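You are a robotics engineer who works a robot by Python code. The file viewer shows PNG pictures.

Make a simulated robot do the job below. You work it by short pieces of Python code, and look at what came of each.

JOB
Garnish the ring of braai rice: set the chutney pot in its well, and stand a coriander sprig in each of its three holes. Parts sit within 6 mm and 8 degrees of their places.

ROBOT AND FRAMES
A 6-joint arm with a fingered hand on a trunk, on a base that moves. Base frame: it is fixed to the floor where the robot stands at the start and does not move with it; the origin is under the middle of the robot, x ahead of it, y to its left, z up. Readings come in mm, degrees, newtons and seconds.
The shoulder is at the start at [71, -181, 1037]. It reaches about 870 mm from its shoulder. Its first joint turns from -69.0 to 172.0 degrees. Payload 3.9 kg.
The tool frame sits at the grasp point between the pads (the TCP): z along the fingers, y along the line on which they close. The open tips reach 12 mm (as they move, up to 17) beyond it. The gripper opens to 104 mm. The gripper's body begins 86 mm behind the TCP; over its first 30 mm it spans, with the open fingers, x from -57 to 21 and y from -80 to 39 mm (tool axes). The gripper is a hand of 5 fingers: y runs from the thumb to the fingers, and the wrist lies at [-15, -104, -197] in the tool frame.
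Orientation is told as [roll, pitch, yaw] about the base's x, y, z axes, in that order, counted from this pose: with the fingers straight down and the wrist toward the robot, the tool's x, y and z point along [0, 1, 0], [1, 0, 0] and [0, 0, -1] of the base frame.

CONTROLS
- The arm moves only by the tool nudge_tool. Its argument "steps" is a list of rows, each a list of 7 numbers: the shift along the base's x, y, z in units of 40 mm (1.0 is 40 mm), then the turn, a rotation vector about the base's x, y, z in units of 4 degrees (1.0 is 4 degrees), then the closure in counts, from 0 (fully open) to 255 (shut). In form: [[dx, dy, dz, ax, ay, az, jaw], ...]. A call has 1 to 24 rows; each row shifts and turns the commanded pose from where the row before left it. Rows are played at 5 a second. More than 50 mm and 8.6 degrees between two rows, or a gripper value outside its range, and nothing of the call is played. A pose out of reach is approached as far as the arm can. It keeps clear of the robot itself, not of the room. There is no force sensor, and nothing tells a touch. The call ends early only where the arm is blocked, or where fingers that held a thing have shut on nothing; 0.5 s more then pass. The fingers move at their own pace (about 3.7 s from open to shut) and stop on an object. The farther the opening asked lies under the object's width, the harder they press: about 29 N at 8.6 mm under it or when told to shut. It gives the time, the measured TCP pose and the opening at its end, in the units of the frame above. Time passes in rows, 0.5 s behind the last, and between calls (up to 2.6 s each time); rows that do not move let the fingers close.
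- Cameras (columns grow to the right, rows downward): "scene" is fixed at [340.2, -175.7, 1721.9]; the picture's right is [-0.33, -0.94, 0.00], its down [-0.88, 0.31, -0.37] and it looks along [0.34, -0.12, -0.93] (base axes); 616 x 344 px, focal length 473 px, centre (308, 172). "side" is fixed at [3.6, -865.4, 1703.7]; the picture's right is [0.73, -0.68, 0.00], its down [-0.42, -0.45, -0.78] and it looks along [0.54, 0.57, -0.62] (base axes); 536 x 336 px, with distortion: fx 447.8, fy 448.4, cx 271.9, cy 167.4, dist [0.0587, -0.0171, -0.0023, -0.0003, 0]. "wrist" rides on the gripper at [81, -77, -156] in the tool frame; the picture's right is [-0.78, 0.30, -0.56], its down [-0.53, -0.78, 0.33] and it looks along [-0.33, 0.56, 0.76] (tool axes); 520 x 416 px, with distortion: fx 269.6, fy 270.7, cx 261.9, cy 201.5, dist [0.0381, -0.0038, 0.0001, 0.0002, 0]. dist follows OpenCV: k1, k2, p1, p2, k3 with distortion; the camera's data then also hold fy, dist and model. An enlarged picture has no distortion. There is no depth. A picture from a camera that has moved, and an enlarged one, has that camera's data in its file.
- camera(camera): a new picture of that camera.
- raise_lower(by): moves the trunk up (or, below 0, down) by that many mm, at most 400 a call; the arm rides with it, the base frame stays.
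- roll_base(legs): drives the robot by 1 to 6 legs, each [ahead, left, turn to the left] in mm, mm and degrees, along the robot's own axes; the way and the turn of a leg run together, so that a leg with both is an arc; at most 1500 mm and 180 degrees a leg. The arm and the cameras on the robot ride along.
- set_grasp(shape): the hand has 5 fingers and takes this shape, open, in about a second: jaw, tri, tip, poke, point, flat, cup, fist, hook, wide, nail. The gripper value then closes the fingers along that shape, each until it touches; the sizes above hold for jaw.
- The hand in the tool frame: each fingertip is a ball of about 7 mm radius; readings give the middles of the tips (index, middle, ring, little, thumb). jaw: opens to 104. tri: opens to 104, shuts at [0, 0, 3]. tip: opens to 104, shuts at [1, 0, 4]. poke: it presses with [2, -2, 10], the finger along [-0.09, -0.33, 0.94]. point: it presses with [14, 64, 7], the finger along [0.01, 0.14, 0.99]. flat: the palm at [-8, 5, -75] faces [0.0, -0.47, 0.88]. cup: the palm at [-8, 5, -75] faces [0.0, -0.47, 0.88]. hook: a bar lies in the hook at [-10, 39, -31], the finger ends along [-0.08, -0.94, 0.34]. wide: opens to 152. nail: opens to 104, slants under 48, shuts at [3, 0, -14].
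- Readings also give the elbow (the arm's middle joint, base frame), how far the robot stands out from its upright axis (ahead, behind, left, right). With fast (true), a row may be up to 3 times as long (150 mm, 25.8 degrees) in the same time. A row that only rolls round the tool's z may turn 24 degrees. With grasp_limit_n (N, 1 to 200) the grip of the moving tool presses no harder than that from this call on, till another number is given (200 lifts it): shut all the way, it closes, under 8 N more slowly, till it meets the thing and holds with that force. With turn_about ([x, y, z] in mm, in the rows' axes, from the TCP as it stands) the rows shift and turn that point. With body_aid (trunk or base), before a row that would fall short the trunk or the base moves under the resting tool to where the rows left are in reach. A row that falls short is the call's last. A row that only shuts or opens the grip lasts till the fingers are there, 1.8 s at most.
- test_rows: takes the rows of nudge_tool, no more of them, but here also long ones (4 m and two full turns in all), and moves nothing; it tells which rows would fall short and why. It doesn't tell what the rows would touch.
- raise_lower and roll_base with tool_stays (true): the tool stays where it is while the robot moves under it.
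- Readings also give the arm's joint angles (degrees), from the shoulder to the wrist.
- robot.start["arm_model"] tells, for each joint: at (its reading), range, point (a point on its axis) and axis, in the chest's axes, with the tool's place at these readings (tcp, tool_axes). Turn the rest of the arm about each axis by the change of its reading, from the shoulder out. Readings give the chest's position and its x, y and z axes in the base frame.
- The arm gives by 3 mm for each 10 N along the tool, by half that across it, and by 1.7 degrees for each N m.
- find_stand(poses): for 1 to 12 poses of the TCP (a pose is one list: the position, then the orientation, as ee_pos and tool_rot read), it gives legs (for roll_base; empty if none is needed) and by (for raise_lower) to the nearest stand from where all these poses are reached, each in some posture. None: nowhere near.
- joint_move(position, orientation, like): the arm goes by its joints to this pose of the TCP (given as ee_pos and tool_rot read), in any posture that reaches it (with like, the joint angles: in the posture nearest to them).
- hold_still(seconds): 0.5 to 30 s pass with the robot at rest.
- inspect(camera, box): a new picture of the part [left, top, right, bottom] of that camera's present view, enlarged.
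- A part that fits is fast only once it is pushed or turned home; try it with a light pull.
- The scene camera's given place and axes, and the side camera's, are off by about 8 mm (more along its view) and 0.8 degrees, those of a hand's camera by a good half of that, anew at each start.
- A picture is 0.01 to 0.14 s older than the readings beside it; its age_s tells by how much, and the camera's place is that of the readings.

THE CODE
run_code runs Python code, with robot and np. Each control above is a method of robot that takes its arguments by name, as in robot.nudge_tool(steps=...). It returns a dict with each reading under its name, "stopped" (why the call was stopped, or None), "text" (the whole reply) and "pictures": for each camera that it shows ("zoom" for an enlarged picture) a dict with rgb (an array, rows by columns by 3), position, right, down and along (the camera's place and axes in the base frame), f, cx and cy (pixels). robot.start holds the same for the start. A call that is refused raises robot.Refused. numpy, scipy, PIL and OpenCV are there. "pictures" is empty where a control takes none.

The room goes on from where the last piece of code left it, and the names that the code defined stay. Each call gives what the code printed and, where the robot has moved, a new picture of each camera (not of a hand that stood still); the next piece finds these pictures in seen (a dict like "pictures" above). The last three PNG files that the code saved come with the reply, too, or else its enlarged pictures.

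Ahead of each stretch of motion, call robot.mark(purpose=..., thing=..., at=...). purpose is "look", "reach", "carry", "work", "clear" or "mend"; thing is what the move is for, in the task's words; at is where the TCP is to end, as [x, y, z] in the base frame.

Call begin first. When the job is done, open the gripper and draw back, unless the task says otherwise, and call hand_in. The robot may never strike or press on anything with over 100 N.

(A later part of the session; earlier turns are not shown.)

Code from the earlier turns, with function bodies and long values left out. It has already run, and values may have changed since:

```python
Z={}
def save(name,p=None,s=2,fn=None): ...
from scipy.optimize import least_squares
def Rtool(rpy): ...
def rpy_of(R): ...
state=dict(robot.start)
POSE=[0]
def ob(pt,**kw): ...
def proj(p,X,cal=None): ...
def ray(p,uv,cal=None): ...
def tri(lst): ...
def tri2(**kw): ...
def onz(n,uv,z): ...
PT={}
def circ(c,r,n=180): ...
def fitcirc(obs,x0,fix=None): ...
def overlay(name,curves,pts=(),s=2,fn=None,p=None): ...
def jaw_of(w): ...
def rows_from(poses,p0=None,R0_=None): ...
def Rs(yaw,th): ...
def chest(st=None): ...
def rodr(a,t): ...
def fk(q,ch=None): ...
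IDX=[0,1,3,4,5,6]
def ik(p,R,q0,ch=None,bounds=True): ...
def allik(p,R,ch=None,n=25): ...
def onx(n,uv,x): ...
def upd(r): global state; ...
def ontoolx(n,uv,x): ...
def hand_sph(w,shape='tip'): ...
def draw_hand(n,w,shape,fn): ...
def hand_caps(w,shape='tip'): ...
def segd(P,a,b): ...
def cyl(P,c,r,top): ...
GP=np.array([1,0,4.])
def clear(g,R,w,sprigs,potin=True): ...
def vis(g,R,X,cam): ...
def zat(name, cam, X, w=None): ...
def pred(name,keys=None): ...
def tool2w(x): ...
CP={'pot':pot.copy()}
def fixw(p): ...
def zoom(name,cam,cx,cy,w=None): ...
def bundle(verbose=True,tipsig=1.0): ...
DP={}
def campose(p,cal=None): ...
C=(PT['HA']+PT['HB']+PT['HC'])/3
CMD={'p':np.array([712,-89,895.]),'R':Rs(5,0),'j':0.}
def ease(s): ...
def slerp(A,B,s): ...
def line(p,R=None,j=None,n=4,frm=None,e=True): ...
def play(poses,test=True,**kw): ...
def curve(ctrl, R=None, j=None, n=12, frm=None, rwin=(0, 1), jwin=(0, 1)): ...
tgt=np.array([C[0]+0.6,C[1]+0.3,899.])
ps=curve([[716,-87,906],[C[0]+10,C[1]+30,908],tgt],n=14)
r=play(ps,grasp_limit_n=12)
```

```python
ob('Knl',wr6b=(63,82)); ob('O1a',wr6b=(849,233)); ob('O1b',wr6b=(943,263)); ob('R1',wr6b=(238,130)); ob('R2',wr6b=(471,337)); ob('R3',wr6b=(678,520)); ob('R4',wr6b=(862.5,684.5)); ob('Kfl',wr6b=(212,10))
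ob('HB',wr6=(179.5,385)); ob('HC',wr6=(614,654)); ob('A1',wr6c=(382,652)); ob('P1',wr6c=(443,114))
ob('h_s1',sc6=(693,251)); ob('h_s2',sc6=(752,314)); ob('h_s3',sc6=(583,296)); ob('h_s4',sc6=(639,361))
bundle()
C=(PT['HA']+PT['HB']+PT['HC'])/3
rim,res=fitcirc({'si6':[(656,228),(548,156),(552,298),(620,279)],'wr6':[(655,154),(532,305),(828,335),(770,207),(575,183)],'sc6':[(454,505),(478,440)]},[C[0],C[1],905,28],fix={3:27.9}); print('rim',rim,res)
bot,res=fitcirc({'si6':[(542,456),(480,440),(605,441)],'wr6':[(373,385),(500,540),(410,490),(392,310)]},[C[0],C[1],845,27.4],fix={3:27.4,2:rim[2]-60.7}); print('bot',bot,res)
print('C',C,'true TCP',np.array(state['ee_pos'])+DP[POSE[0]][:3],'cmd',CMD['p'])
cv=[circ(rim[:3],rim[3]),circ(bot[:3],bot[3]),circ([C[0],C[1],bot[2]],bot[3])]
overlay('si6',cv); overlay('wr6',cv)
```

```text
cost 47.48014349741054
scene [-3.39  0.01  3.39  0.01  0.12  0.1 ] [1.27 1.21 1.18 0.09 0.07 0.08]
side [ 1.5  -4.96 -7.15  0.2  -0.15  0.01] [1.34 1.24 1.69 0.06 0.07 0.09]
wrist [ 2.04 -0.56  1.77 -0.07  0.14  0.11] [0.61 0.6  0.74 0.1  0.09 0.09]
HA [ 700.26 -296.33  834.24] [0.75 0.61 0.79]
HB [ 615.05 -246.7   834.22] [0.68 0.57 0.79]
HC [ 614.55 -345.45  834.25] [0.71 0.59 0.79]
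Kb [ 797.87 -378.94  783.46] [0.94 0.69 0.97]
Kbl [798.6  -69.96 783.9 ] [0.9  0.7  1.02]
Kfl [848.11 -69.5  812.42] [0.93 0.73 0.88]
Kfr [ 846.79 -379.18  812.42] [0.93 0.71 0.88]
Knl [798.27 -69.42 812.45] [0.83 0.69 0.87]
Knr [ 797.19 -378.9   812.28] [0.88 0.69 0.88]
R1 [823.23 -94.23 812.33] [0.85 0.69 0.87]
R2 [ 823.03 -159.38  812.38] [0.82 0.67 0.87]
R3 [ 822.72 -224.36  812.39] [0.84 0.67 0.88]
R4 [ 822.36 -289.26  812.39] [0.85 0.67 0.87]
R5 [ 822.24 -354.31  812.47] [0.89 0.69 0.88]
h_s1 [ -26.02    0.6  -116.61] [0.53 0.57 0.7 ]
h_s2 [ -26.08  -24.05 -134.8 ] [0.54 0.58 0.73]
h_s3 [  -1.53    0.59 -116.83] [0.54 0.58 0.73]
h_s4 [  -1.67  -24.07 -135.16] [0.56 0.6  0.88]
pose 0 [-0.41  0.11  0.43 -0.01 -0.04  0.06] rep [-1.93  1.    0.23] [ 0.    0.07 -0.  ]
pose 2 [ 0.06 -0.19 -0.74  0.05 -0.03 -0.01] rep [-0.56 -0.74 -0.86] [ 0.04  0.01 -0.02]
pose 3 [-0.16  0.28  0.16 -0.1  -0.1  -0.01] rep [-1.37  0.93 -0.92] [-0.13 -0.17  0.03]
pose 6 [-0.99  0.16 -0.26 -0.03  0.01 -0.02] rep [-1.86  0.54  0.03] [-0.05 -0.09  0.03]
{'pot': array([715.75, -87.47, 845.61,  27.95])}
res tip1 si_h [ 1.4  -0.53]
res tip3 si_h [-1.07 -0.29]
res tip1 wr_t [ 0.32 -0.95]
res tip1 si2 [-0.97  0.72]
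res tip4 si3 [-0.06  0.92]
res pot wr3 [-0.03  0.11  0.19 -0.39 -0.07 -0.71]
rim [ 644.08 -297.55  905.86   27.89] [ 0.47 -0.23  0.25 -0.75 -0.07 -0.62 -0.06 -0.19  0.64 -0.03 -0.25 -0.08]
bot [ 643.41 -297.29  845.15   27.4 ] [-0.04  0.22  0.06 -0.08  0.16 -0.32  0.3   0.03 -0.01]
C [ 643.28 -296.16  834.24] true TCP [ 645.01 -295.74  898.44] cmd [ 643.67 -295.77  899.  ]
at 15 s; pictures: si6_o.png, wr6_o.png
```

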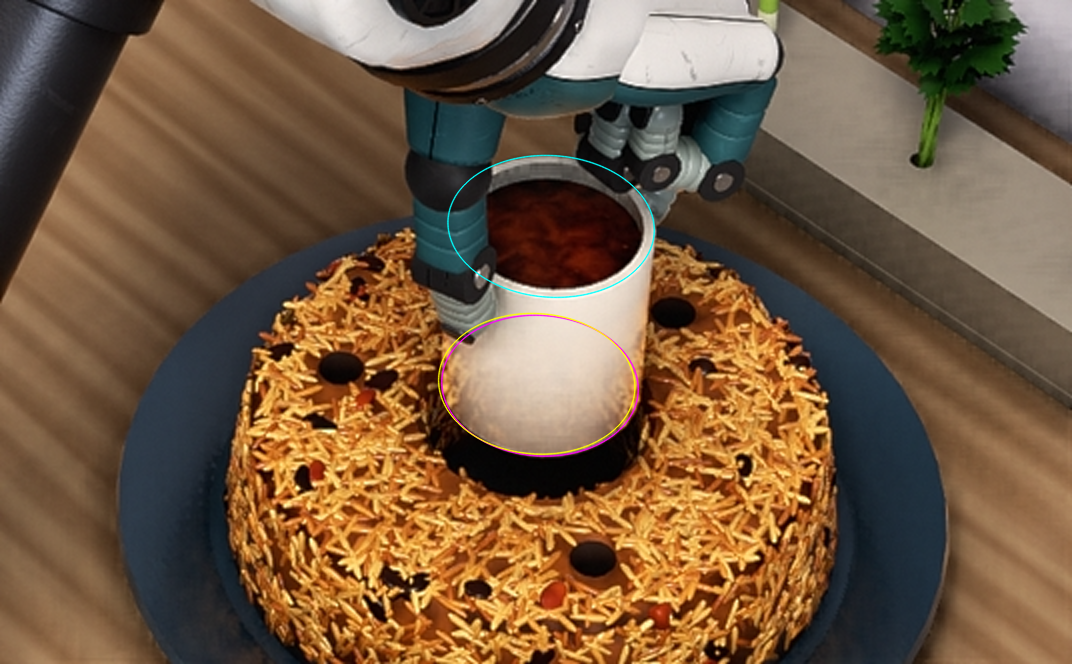

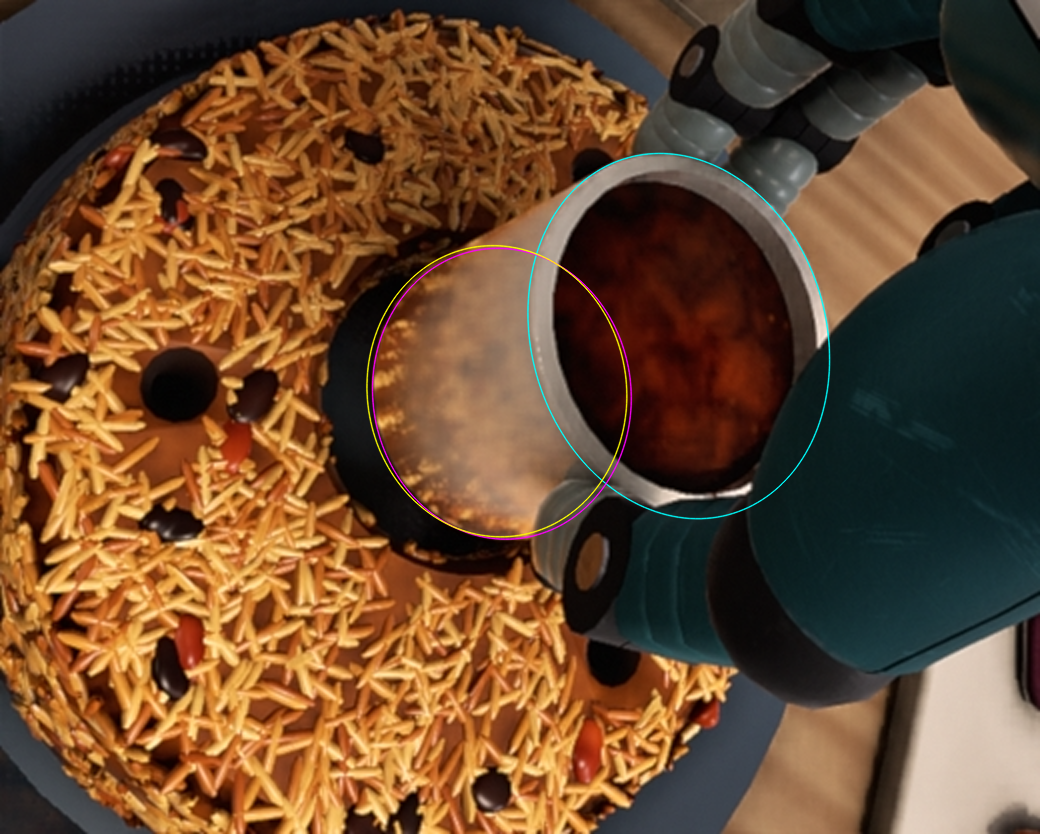

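```python
p=CMD['p']+[-0.4,1.2,0]
ps=curve([[p[0],p[1],897],[p[0],p[1],890],[p[0],p[1],847]],n=8)
robot.mark(purpose='carry',thing='chutney pot',at=[float(p[0]),float(p[1]),847])
r=play(ps,grasp_limit_n=12)
if r:
    zoom('wr7','wrist',225,275,240); save('wr7'); pred('wr7')
    zat('si7','side',[C[0],C[1],865],110); pred('si7')
    overlay('si7',[circ([C[0],C[1],853.9],27.9)],[PT[h] for h in('HA','HB','HC')])
```

```text
clock: 17.3
ee_pos: [642.8, -294.5, 848.0]
tool_rot: [0.0, -0.1, 4.9]
opening: 47.7
shape: tri
fingertips: [[8.2, 30.3, 3.7], [-8.9, 30.0, 4.1], [-24.9, -3.5, -64.8], [-37.0, -4.6, -71.3], [-0.1, -34.1, 2.6]]
joint angles: [56.0, 31.2, 0.0, 94.4, 34.3, -98.9, -1.3]
elbow: [305.1, -251.3, 848.9]
joints allow a turn about the tool's z of: [100.0, -60.0]
trunk travel left (down, up): [-156.0, 301.0]
robot x, y, heading: [20.5, 101.0, 0.2]
stands out: [689.0, 302.0, 284.0, 458.0]
chest position: [55.9, 99.2, 1046.3]
chest axes: [[0.9715, 0.0024, -0.2369], [-0.0017, 1.0, 0.0031], [0.2369, -0.0026, 0.9715]]
stopped None cmd [ 643.27 -294.57  847.  ] [0. 0. 5.] err [-0.47  0.07  1.  ] [ 0.01 -0.1  -0.1 ]
wr7 {'HA': (734.7, 96.7), 'HB': (279.6, 324.1), 'HC': (781.4, 649.4), 'Kb': (946.2, 81.2), 'Knr': (1021.2, 47.1)}
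si7 {'HA': (673.2, 312.6), 'HB': (340.7, 367.5), 'HC': (592.4, 558.3), 'R3': (763.9, 58.3), 'R4': (921.7, 160.3), 'h_s1': (627.3, 101.5), 'h_s2': (570.9, 96.3), 'h_s3': (553.8, 59.3), 'h_s4': (496.6, 53.0)}
at 17 s; pictures: scene, wrist, side, wr7.png, si7_o.png
```

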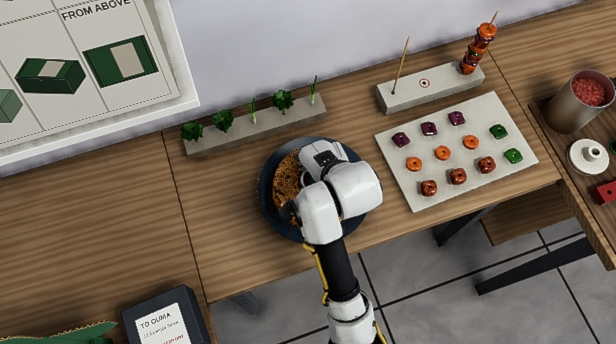

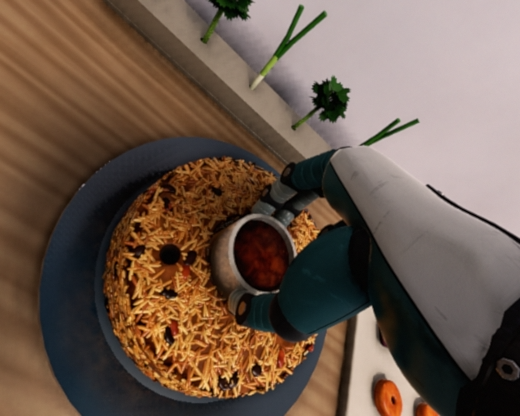

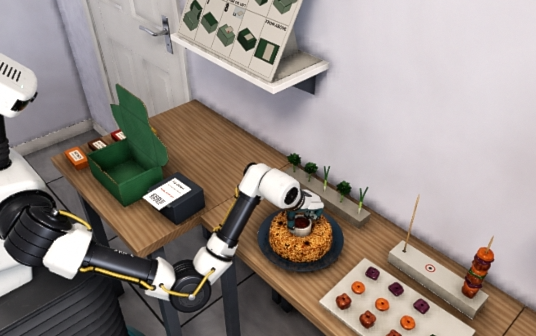

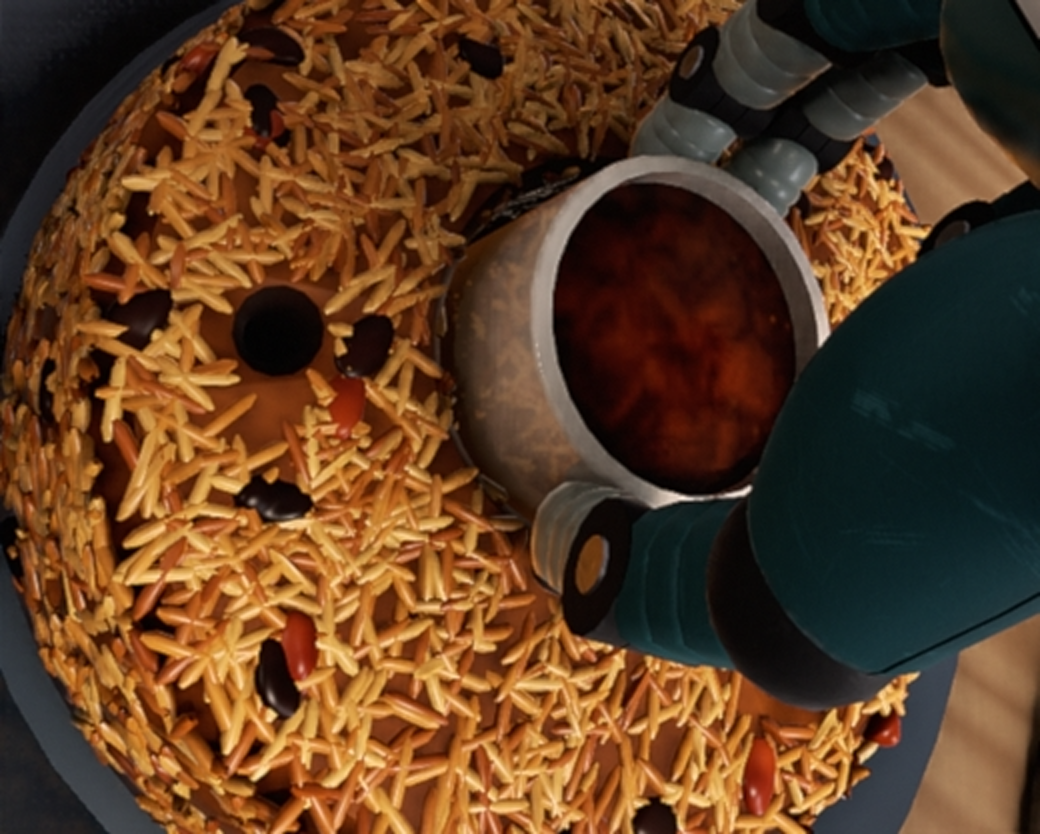

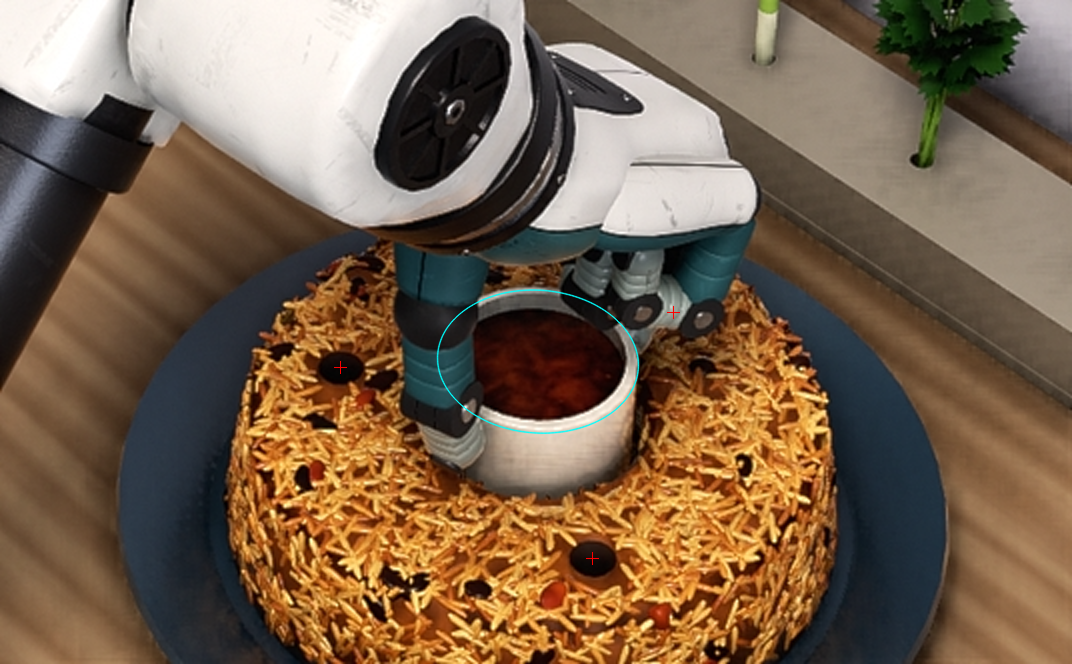

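```python
p=CMD['p'].copy()
robot.mark(purpose='clear',thing='chutney pot',at=[660,-294,895])
ps=[(p,CMD['R'],jaw_of(64))]
ps+=curve([p+[0,0,36],[660,-294,895]],j=jaw_of(74),n=5,frm=ps[-1])
r=play(ps)
robot.mark(purpose='reach',thing='coriander sprig',at=[820,-290,832])
upd(robot.set_grasp(shape='tip'))
zat('si8','side',[C[0],C[1],885],120); overlay('si8',[circ([C[0],C[1],853.9],27.9)],[PT[h] for h in('HA','HB','HC')])
zat('wr8','wrist',PT['R4']+[0,0,30],90); save('wr8'); pred('wr8')
zat('si8b','side',PT['R4']+[0,0,30],89); save('si8b'); pred('si8b')
```

```text
clock: 19.5
ee_pos: [661.2, -293.6, 894.4]
tool_rot: [-0.1, 0.1, 5.0]
opening: 73.3
shape: tri
fingertips: [[9.5, 44.3, 4.1], [-9.0, 43.6, 4.0], [-24.6, -7.6, -55.5], [-36.4, -7.4, -62.2], [0.2, -44.8, 3.0]]
joint angles: [65.4, 28.2, 0.0, 88.6, 31.0, -103.6, -4.0]
elbow: [340.1, -234.7, 879.0]
joints allow a turn about the tool's z of: [100.0, -70.0]
trunk travel left (down, up): [-156.0, 301.0]
robot x, y, heading: [20.5, 101.0, 0.2]
stands out: [713.0, 302.0, 284.0, 457.0]
chest position: [56.4, 98.5, 1045.6]
chest axes: [[0.9714, 0.0024, -0.2376], [-0.0017, 1.0, 0.0031], [0.2376, -0.0026, 0.9714]]
stopped None cmd [ 660. -294.  895.] [0. 0. 5.] err [ 1.2  0.4 -0.6] [-0.11  0.09  0.  ]
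clock: 20.4
ee_pos: [660.9, -293.6, 894.5]
tool_rot: [-0.1, 0.0, 5.0]
opening: 104.0
shape: tip
fingertips: [[3.0, 58.1, 3.5], [-9.2, -4.0, -45.2], [-24.6, -7.6, -55.5], [-36.4, -7.4, -62.2], [0.1, -58.6, 2.0]]
joint angles: [65.3, 28.3, 0.0, 88.7, 31.0, -103.6, -4.0]
elbow: [340.3, -234.9, 880.6]
trunk travel left (down, up): [-156.0, 301.0]
robot x, y, heading: [20.5, 101.0, 0.2]
stands out: [707.0, 302.0, 284.0, 457.0]
chest position: [56.2, 98.4, 1045.6]
chest axes: [[0.9714, 0.0025, -0.2375], [-0.0018, 1.0, 0.0032], [0.2375, -0.0027, 0.9714]]
wr8 {'R4': (344.0, 556.9)}
si8b {'HA': (225.5, 610.0), 'Kfr': (882.5, 558.8), 'Knr': (753.6, 658.2), 'O1a': (336.7, 2.8), 'O1b': (393.9, 3.1), 'O2a': (760.1, 265.1), 'O2b': (843.8, 250.1), 'R2': (153.2, 178.4), 'R3': (337.2, 297.1), 'R4': (531.2, 422.5), 'R5': (737.6, 554.8), 'h_s1': (237.1, 139.4), 'h_s2': (168.3, 127.7), 'h_s3': (144.2, 89.4), 'h_s4': (74.4, 76.3)}
at 20 s; pictures: scene, wrist, side, si8_o.png, wr8.png, si8b.png
```

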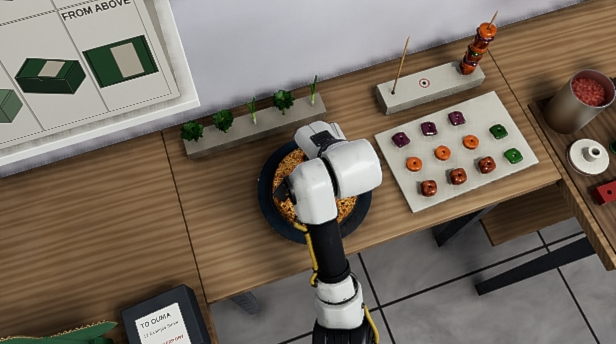

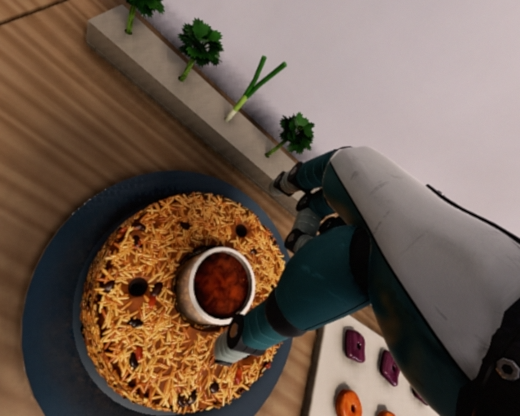

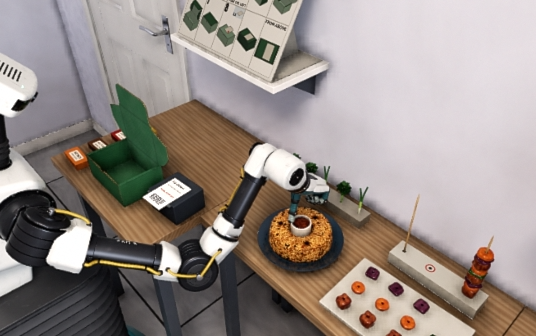

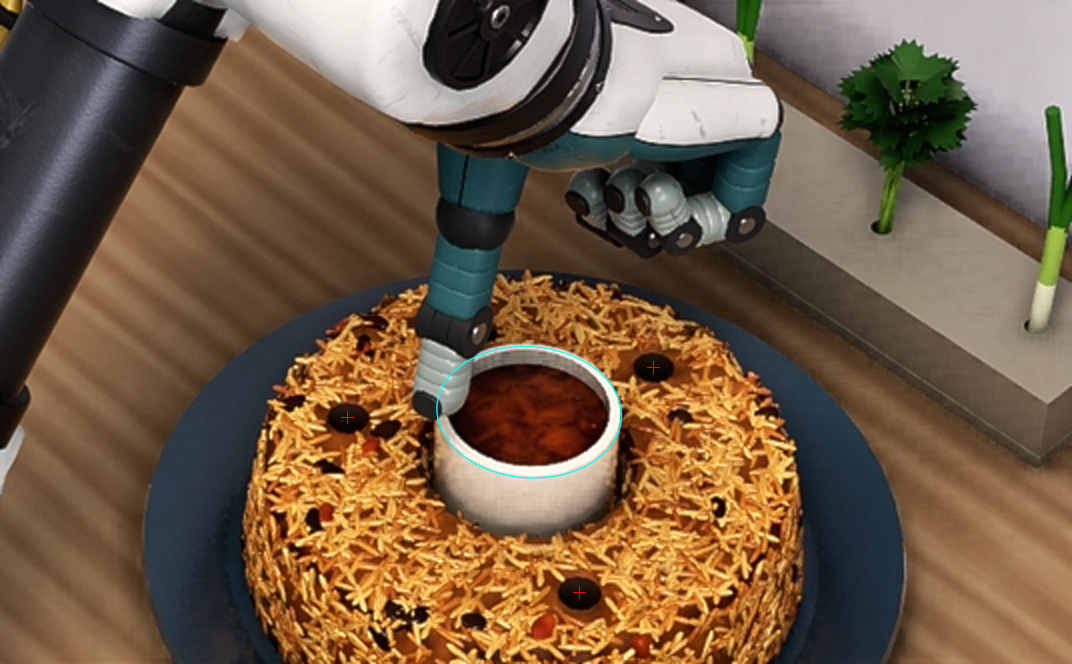

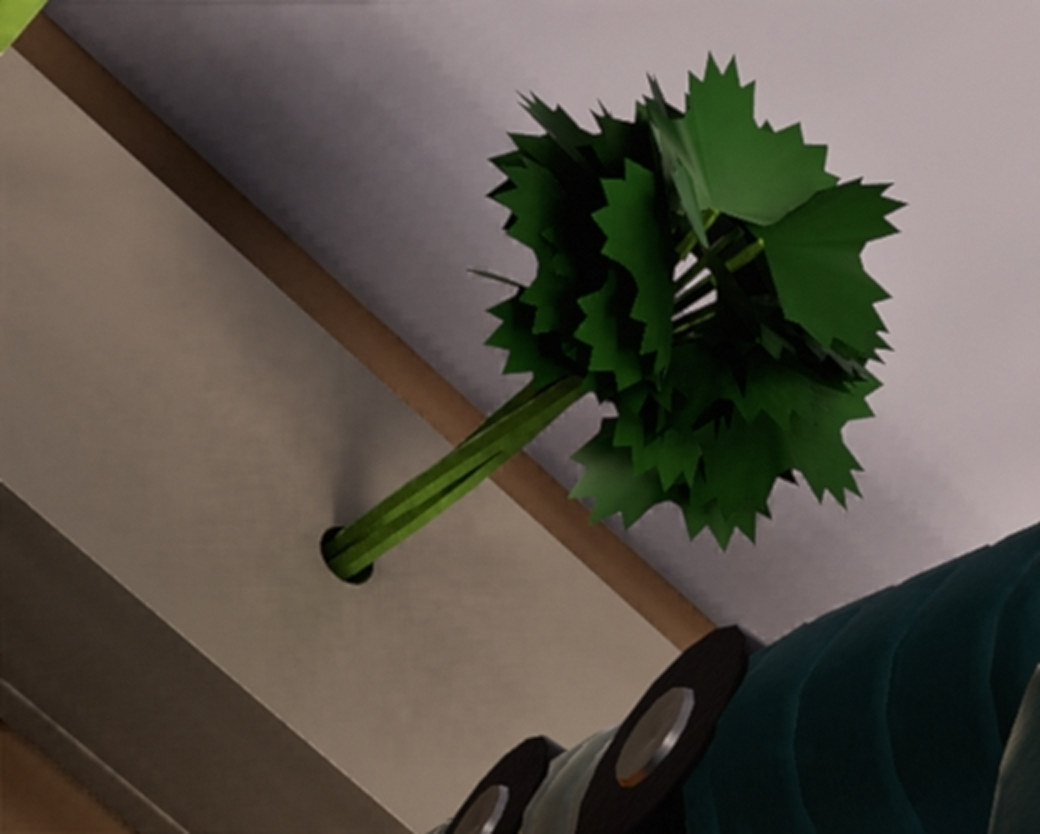

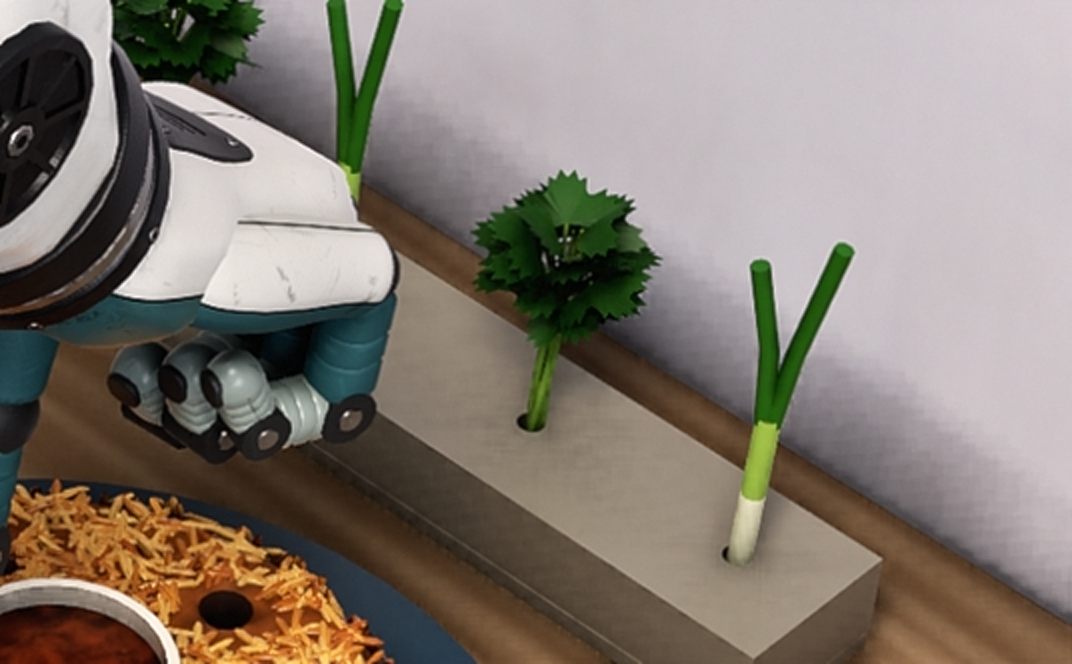

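```python
CMD['j']=0.
ob('R4',wr8=(347,555.5)); ob('h_s1',si8b=(232,141))
zoom('wr8b','wrist',205,240,190); save('wr8b'); pred('wr8b')
def fitline(obs,base,prior=None):
    # stem axis: x=x0+a*(z-z0), y=y0+b*(z-z0)
    def f(x):
        P=np.array([x[0],x[1],base[2]]); u=np.array([x[2],x[3],1]); r=[]
        for k,pts in obs.items():
            for uv in pts:
                c,d=ray(Z[k],np.array(uv)/2); n=np.cross(d,u); r.append((P-c)@n/np.linalg.norm(n))
        return r
    s=least_squares(f,[base[0],base[1],0,0]); return np.array([s.x[0],s.x[1],base[2]]),np.array([s.x[2],s.x[3],1]),np.array(s.fun)
SO={'R4':{'wr8':[(350,555),(450,480),(550,400)],'si8b':[(537,420),(543,385),(548,350)],'sc6':[(311,55),(310,25)],'sc_r':[(651,400),(651,360)],'wr6b':[(868,680),(940,622)]},
 'R2':{'si3':[(905,565),(909,505)],'wr6b':[(476,336),(522,250)],'wr3':[(855,375),(940,344)],'sc3':[(1041,235)],'si5':[(1024,365),(1032,290)]},
 'R1':{'si5':[(848,252),(846,190)],'wr6b':[(240,128),(265,20)],'wr_pot':[(552,207),(583,95)],'wr3':[(610,174),(640,160)]}}
for k in SO:
    P,u,res=fitline(SO[k],PT[k]); print(k,P-PT[k],np.degrees(u[:2]),res)
print('mid DIP',ontoolx('si8',(612,232),-17),'ring DIP',ontoolx('si8',(652,241),-34),'lit DIP',ontoolx('si8',(686,239),-47),'PIP',ontoolx('si8',(747,224),-51))
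```

```text
wr8b {'HA': (710.2, 369.8), 'HB': (146.2, 674.7), 'Kb': (1020.5, 298.1)}
R4 [ 1.61 -0.55  0.  ] [ 0.4  -1.23] [-0.18 -0.27  0.04  0.03 -0.09  0.04  0.14 -0.05  0.17 -0.35  0.19  0.32]
R2 [-0.34 -0.86  0.  ] [-0.66 -1.58] [-0.27  0.04 -0.1   0.11  0.05 -0.06  0.02  0.34 -0.13]
R1 [-0.05 -0.31  0.  ] [-6.72 -2.04] [ 0.2   0.09 -0.08 -0.26 -0.2   0.19  0.13 -0.02]
mid DIP [-17.    -3.56 -32.79] ring DIP [-34.    -7.45 -42.32] lit DIP [-47.    -9.51 -52.46] PIP [-51.    15.04 -43.93]
at 20 s; pictures: wr8b.png
```

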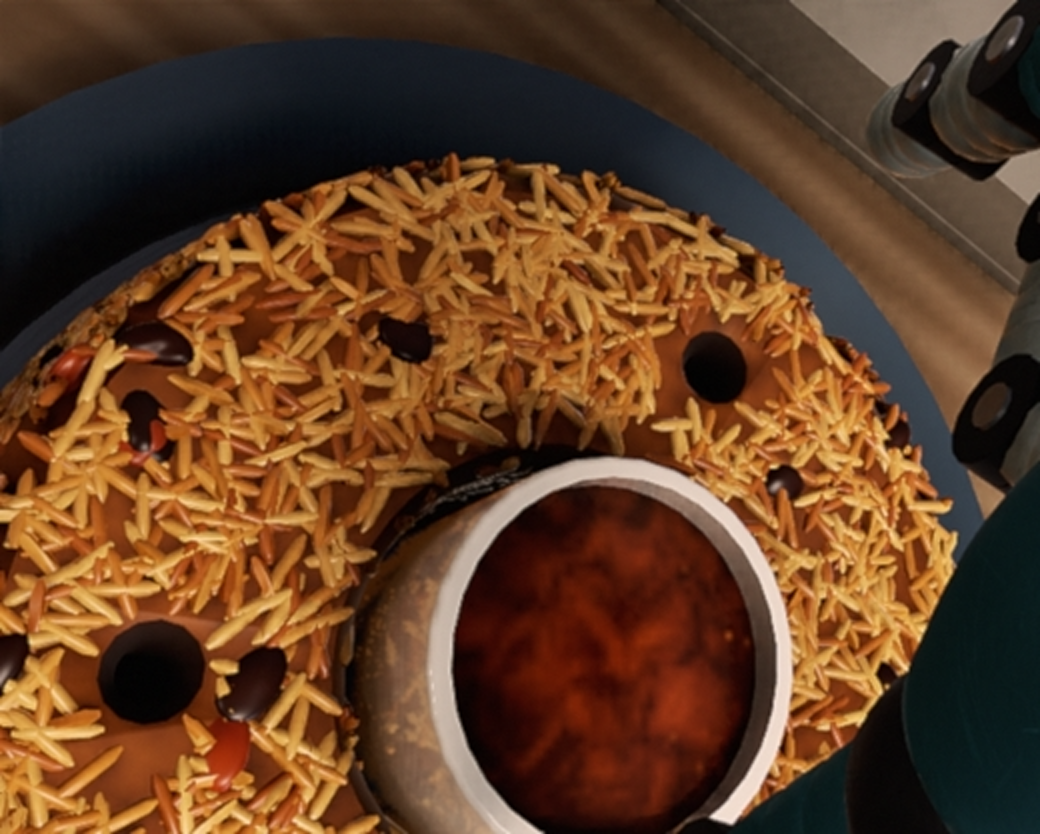

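```python
ob('HA',wr8b=(714.5,367)); ob('HB',wr8b=(151.5,671))
bundle(False); C=(PT['HA']+PT['HB']+PT['HC'])/3
rim,res=fitcirc({'wr8b':[(610,457),(428,660),(792,680),(505,494),(730,512)],'si8':[(530,347),(621,412),(533,479)],'si8b':[(60,579)]},[C[0],C[1],853,28],fix={3:27.8}); print('pot rim',rim,res,C)
ST={k:fitline(SO[k],PT[k])[:2] for k in SO}; print(ST)
def hand_caps(w,shape='tip'):
    a=w/104.
    it=np.array([2,7+w/2,4.]); th=np.array([0,-7.5-w/2,3.])
    ik_=np.array([12,26,-78.]); ip=np.array([7,28+16*a,-35-4*a]); idp=it+(ip-it)*0.44+[0,3*(1-a),0]
    tm=np.array([0,-30-13*a,-53.]); ti=np.array([0,-22-31*a,-20.])
    caps=[(it,idp,7.5),(idp,ip,8.5),(ip,ik_,9.5),(th,ti,8.5),(ti,tm,11),(tm,np.array([8,-36,-92.]),14)]
    caps+=[([-9,-4,-46],[-9,2,-33],8),([-9,2,-33],[-9,27,-35],8.5),([-9,27,-35],[-9,30,-78],9.5)]
    caps+=[([-24.6,-7.6,-55],[-26,-3,-40],8),([-26,-3,-40],[-27,22,-41],8.5),([-27,22,-41],[-29,26,-79],9.5)]
    caps+=[([-36,-7.4,-62],[-39,-5,-48],8),([-39,-5,-48],[-43,17,-43],8.5),([-43,17,-43],[-48,20,-80],9.5)]
    for x,k in ((10,[24,-80]),(-9,[27,-78]),(-29,[25,-79]),(-45,[18,-82])):
        caps.append(([x,k[0],k[1]],[x*0.7-5,-35,-118],14))
    caps.append(([-15,-62,-142],[-15,-104,-197],42))
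    caps.append(([85,-85,-170],[85,-95,-180],22))
    return [(np.array(a,float),np.array(b,float),r) for a,b,r in caps]
def chk(ps,sprigs):
    q=np.array(state['joint angles'])
    for p,R,j in ps:
        q,e=ik(p,R,q); print(p,round(104*(1-j/255)),clear(p+R@GP,R,104*(1-j/255),sprigs),np.round(q[IDX]),round(e,1))
def edir(R):
    e=R[:,2].copy(); e[2]=0; return e/np.linalg.norm(e)
Rg=Rs(-65,45); g4=ST['R4'][0]+ST['R4'][1]*18; e=edir(Rg)
pre=g4-Rg@GP-26*e+[0,0,8]
ps=curve([[720,-300,905],pre-25*e+[0,0,25],pre],R=Rg,j=jaw_of(26),n=16,rwin=(0,1),jwin=(0,0.85))
chk(ps,['R1','R2','R4']); print(max(np.linalg.norm(r[3:6])*4 for r in rows_from(ps)))
print(robot.test_rows(steps=rows_from(ps))['text'])
```

```text
pot rim [ 643.28 -296.7   854.63   27.82] [ 0.2   0.08  0.44  0.25 -0.03 -0.38 -0.26  0.77  0.88  0.2 ] [ 643.46 -296.23  834.25]
{'R4': (array([ 824.23, -289.85,  812.41]), array([ 0.01, -0.02,  1.  ])), 'R2': (array([ 822.89, -160.27,  812.41]), array([-0.01, -0.03,  1.  ])), 'R1': (array([823.37, -94.57, 812.35]), array([-0.12, -0.04,  1.  ]))}
[ 661.76 -294.18  895.29] 103 {'wall': 163, 'onion': 108, 'sprig': 77, 'rack': 104, 'ring': 47, 'pot': 32} [  65.   29.   88.   31. -103.   -3.] 0.0
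[ 666.73 -294.69  896.04] 100 {'wall': 159, 'onion': 103, 'sprig': 74, 'rack': 102, 'ring': 47, 'pot': 31} [  65.   29.   87.   31. -101.   -1.] 0.0
[ 674.47 -295.51  897.03] 96 {'wall': 154, 'onion': 96, 'sprig': 69, 'rack': 100, 'ring': 47, 'pot': 30} [ 66.  29.  86.  30. -99.   2.] 0.0
[ 684.56 -296.64  897.94] 90 {'wall': 146, 'onion': 87, 'sprig': 64, 'rack': 97, 'ring': 47, 'pot': 30} [ 66.  28.  85.  29. -97.   6.] 0.0
[ 696.51 -298.09  898.36] 83 {'wall': 138, 'onion': 77, 'sprig': 58, 'rack': 94, 'ring': 46, 'pot': 29} [ 66.  28.  84.  28. -94.  11.] 0.0
[ 709.83 -299.87  897.78] 75 {'wall': 130, 'onion': 67, 'sprig': 52, 'rack': 90, 'ring': 45, 'pot': 28} [ 66.  27.  82.  26. -90.  17.] 0.0
[ 723.86 -302.    895.53] 67 {'wall': 121, 'onion': 57, 'sprig': 45, 'rack': 85, 'ring': 43, 'pot': 30} [ 66.  26.  81.  24. -86.  23.] 0.0
[ 737.72 -304.5   890.88] 58 {'wall': 112, 'onion': 47, 'sprig': 38, 'rack': 77, 'ring': 39, 'pot': 39} [ 65.  25.  79.  21. -82.  30.] 0.0
[ 750.16 -307.25  883.31] 50 {'wall': 105, 'onion': 38, 'sprig': 31, 'rack': 67, 'ring': 32, 'pot': 50} [ 64.  24.  77.  18. -78.  37.] 0.0
[ 761.48 -308.93  874.61] 41 {'wall': 99, 'onion': 32, 'sprig': 24, 'rack': 57, 'ring': 28, 'pot': 56} [ 63.  23.  76.  15. -74.  45.] 0.0
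[ 771.77 -309.1   865.96] 34 {'wall': 93, 'onion': 27, 'sprig': 18, 'rack': 47, 'ring': 31, 'pot': 61} [ 63.  22.  74.  11. -71.  52.] 0.0
[ 780.64 -308.09  857.87] 27 {'wall': 87, 'onion': 24, 'sprig': 12, 'rack': 37, 'ring': 28, 'pot': 60} [ 62.  20.  72.   7. -68.  59.] 0.0
[ 787.82 -306.4   850.85] 26 {'wall': 81, 'onion': 22, 'sprig': 9, 'rack': 30, 'ring': 19, 'pot': 49} [ 62.  19.  71.   4. -66.  65.] 0.0
[ 793.14 -304.6   845.35] 26 {'wall': 77, 'onion': 20, 'sprig': 8, 'rack': 24, 'ring': 14, 'pot': 41} [ 62.  18.  69.   1. -64.  70.] 0.0
[ 796.45 -303.23  841.79] 26 {'wall': 74, 'onion': 19, 'sprig': 8, 'rack': 20, 'ring': 12, 'pot': 35} [ 62.  17.  68.  -1. -63.  73.] 0.0
[ 797.6  -302.7   840.53] 26 {'wall': 73, 'onion': 19, 'sprig': 8, 'rack': 18, 'ring': 11, 'pot': 34} [ 62.  17.  68.  -2. -63.  74.] 0.0
7.613381769953224
every row is in reach
fingertips at the last pose, as now bent (base frame): [[826.0, -353.0, 840.0], [762.0, -315.0, 866.0], [743.0, -320.0, 862.0], [732.0, -325.0, 859.0], [774.0, -249.0, 839.0]]
at 20 s; pictures: scene, wrist, side
```

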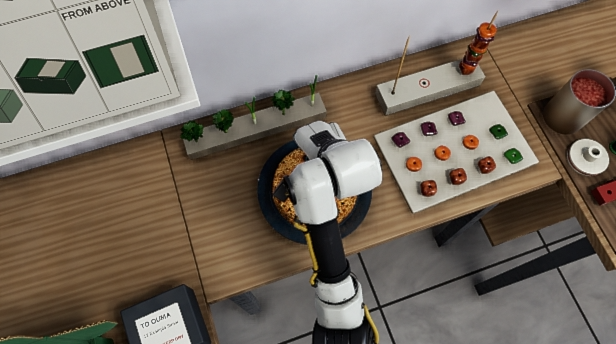

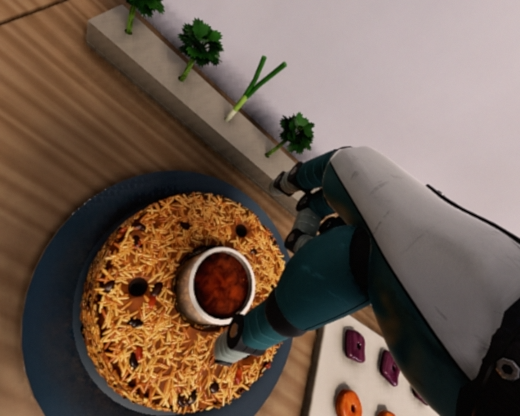

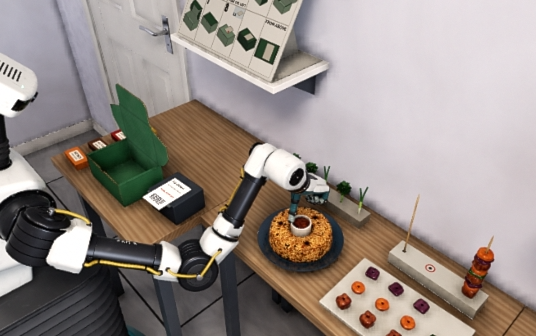

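```python
ps=[(p,R,min(jaw_of(26),16.*(i+1))) for i,(p,R,j) in enumerate(ps)]
robot.mark(purpose='reach',thing='coriander sprig',at=[float(a) for a in g4-Rg@GP])
r=play(ps)
def look(tag,X,ws=(130,110,100),marks=(),curves=()):
    for cam,pre_,w in zip(('wrist','scene','side'),('wr','sc','si'),ws):
        n=pre_+tag; zat(n,cam,X,w); overlay(n,list(curves),list(marks)); pred(n)
if r:
    tips=[tool2w(state['fingertips'][i]) for i in (0,4)]
    look('9',g4-10*e,ws=(170,130,110),marks=tips+[g4])
```

```text
clock: 24.1
ee_pos: [798.0, -301.9, 840.2]
tool_rot: [45.0, 0.1, -65.0]
opening: 26.5
shape: tip
fingertips: [[-0.2, 20.4, 3.7], [-9.7, -3.6, -46.6], [-24.6, -7.6, -55.5], [-36.4, -8.5, -62.3], [0.3, -20.1, 2.8]]
joint angles: [61.6, 16.3, 0.0, 68.7, -2.0, -63.2, 74.2]
elbow: [345.5, -170.2, 848.2]
joints allow a turn about the tool's z of: [60.0, -100.0]
trunk travel left (down, up): [-156.0, 301.0]
robot x, y, heading: [20.5, 101.0, 0.2]
stands out: [800.0, 302.0, 284.0, 476.0]
chest position: [56.5, 98.7, 1045.6]
chest axes: [[0.9713, 0.0024, -0.2377], [-0.0017, 1.0, 0.0029], [0.2378, -0.0024, 0.9713]]
stopped None cmd [ 797.6  -302.7   840.53] [ 45.   0. -65.] err [ 0.4   0.8  -0.33] [0.09 0.04 0.  ]
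wr9 {'Kb': (1028.1, 242.7), 'Knr': (1034.8, 134.6), 'R4': (472.7, 491.7), 'R5': (790.6, 164.0)}
sc9 {'Kb': (984.3, 390.5), 'Kfr': (916.9, 156.7), 'Knr': (989.7, 333.8), 'O1a': (227.8, 251.5), 'O1b': (305.1, 202.3), 'O2a': (837.6, 77.4), 'R2': (40.2, 525.5), 'R3': (315.2, 440.8), 'R4': (585.8, 357.7), 'R5': (852.4, 274.7), 'h_s1': (1006.3, 534.4), 'h_s2': (968.3, 625.8), 'h_s3': (948.9, 440.8), 'h_s4': (909.5, 531.5)}
si9 {'HA': (289.2, 504.6), 'Kb': (707.8, 611.9), 'Kfr': (822.4, 463.1), 'Knr': (717.8, 543.8), 'O1a': (379.3, 11.7), 'O1b': (425.8, 12.0), 'O2a': (723.1, 224.7), 'O2b': (791.0, 212.5), 'R1': (88.2, 63.0), 'R2': (230.4, 154.3), 'R3': (379.7, 250.7), 'R4': (537.2, 352.5), 'R5': (704.8, 459.9), 'h_s1': (452.0, 400.7), 'h_s2': (354.6, 373.0), 'h_s3': (474.5, 313.9), 'h_s4': (377.4, 285.7)}
at 24 s; pictures: scene, wrist, side, wr9_o.png, sc9_o.png, si9_o.png
```

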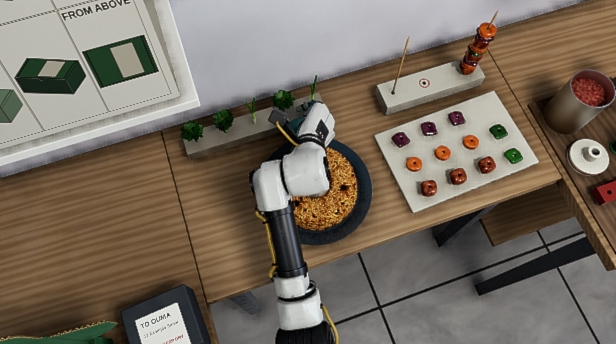

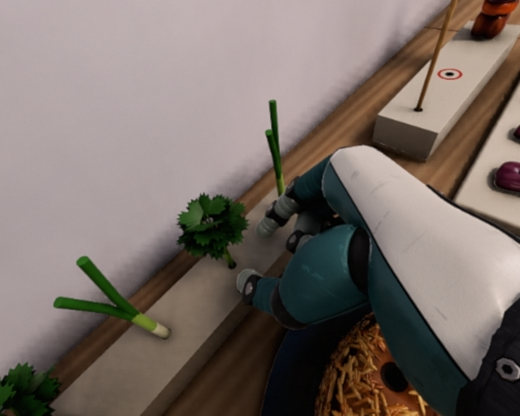

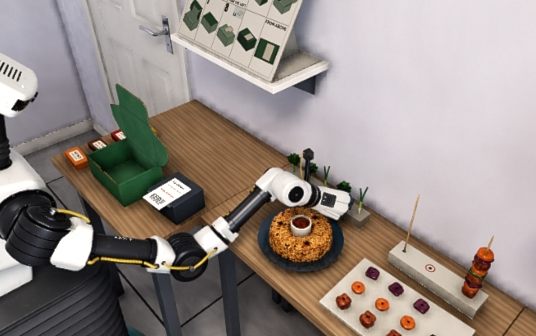

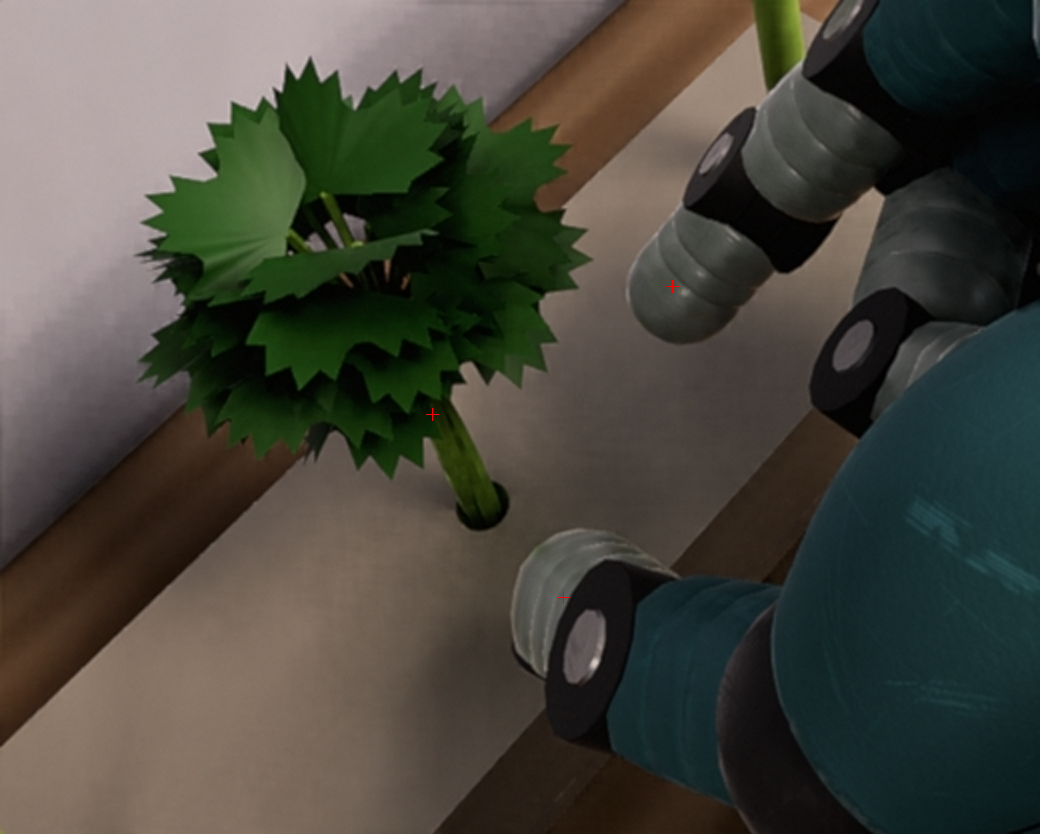

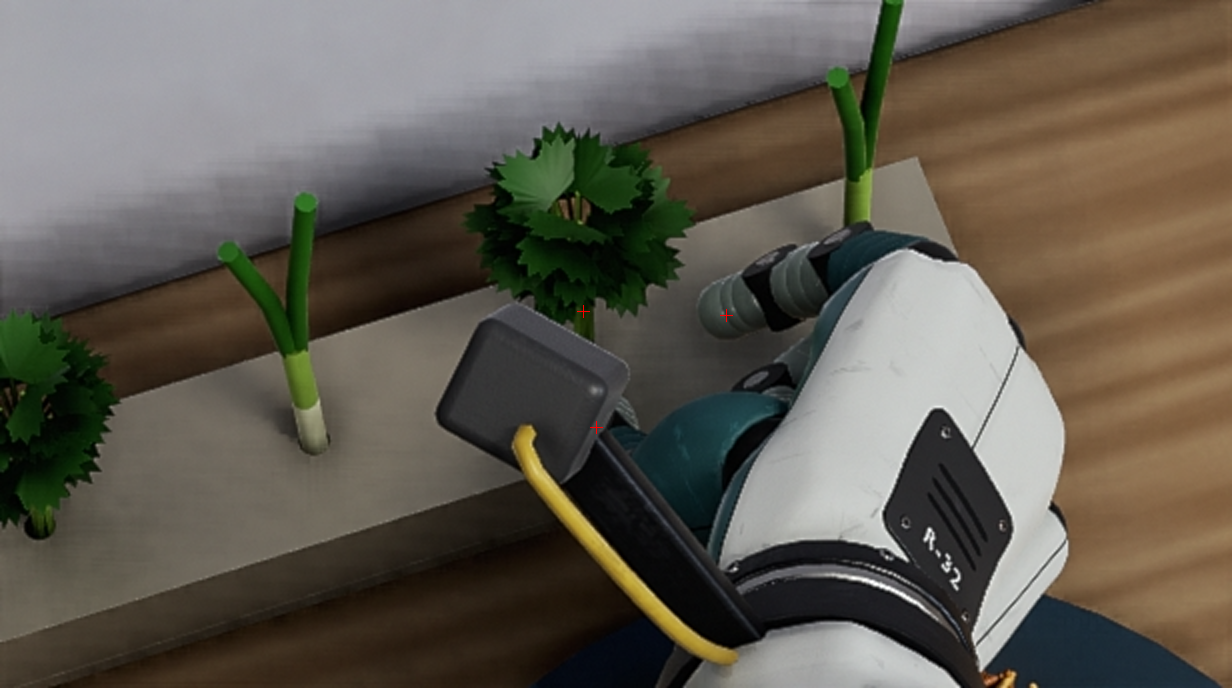

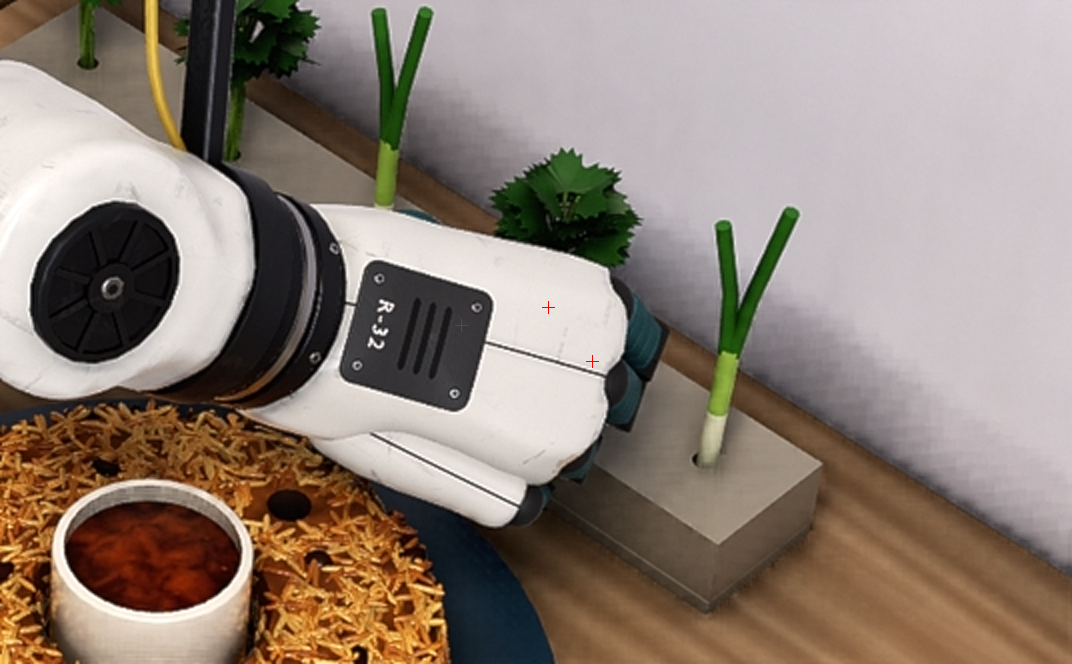

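```python
zoom('wr9b','wrist',115,300,160); save('wr9b'); pred('wr9b')
zoom('wr9c','wrist',370,110,230); save('wr9c'); pred('wr9c')
zoom('wr9d','wrist',395,370,100); save('wr9d'); pred('wr9d')
```

```text
wr9b {'O1a': (130.9, 401.4), 'O1b': (274.4, 139.4), 'R3': (835.2, 621.3)}
wr9c {'Kfr': (111.8, 734.7), 'O2a': (49.0, 501.4), 'O2b': (66.0, 362.3), 'S1': (738.8, 407.0), 'S2': (875.9, 248.7), 'Sfl': (559.2, 425.4), 'Snl': (831.7, 512.2), 'h_s3': (830.4, 793.2), 'B5': (1034.5, 410.4)}
wr9d {'HA': (473.2, 455.5)}
at 24 s; pictures: wr9b.png, wr9c.png, wr9d.png
```

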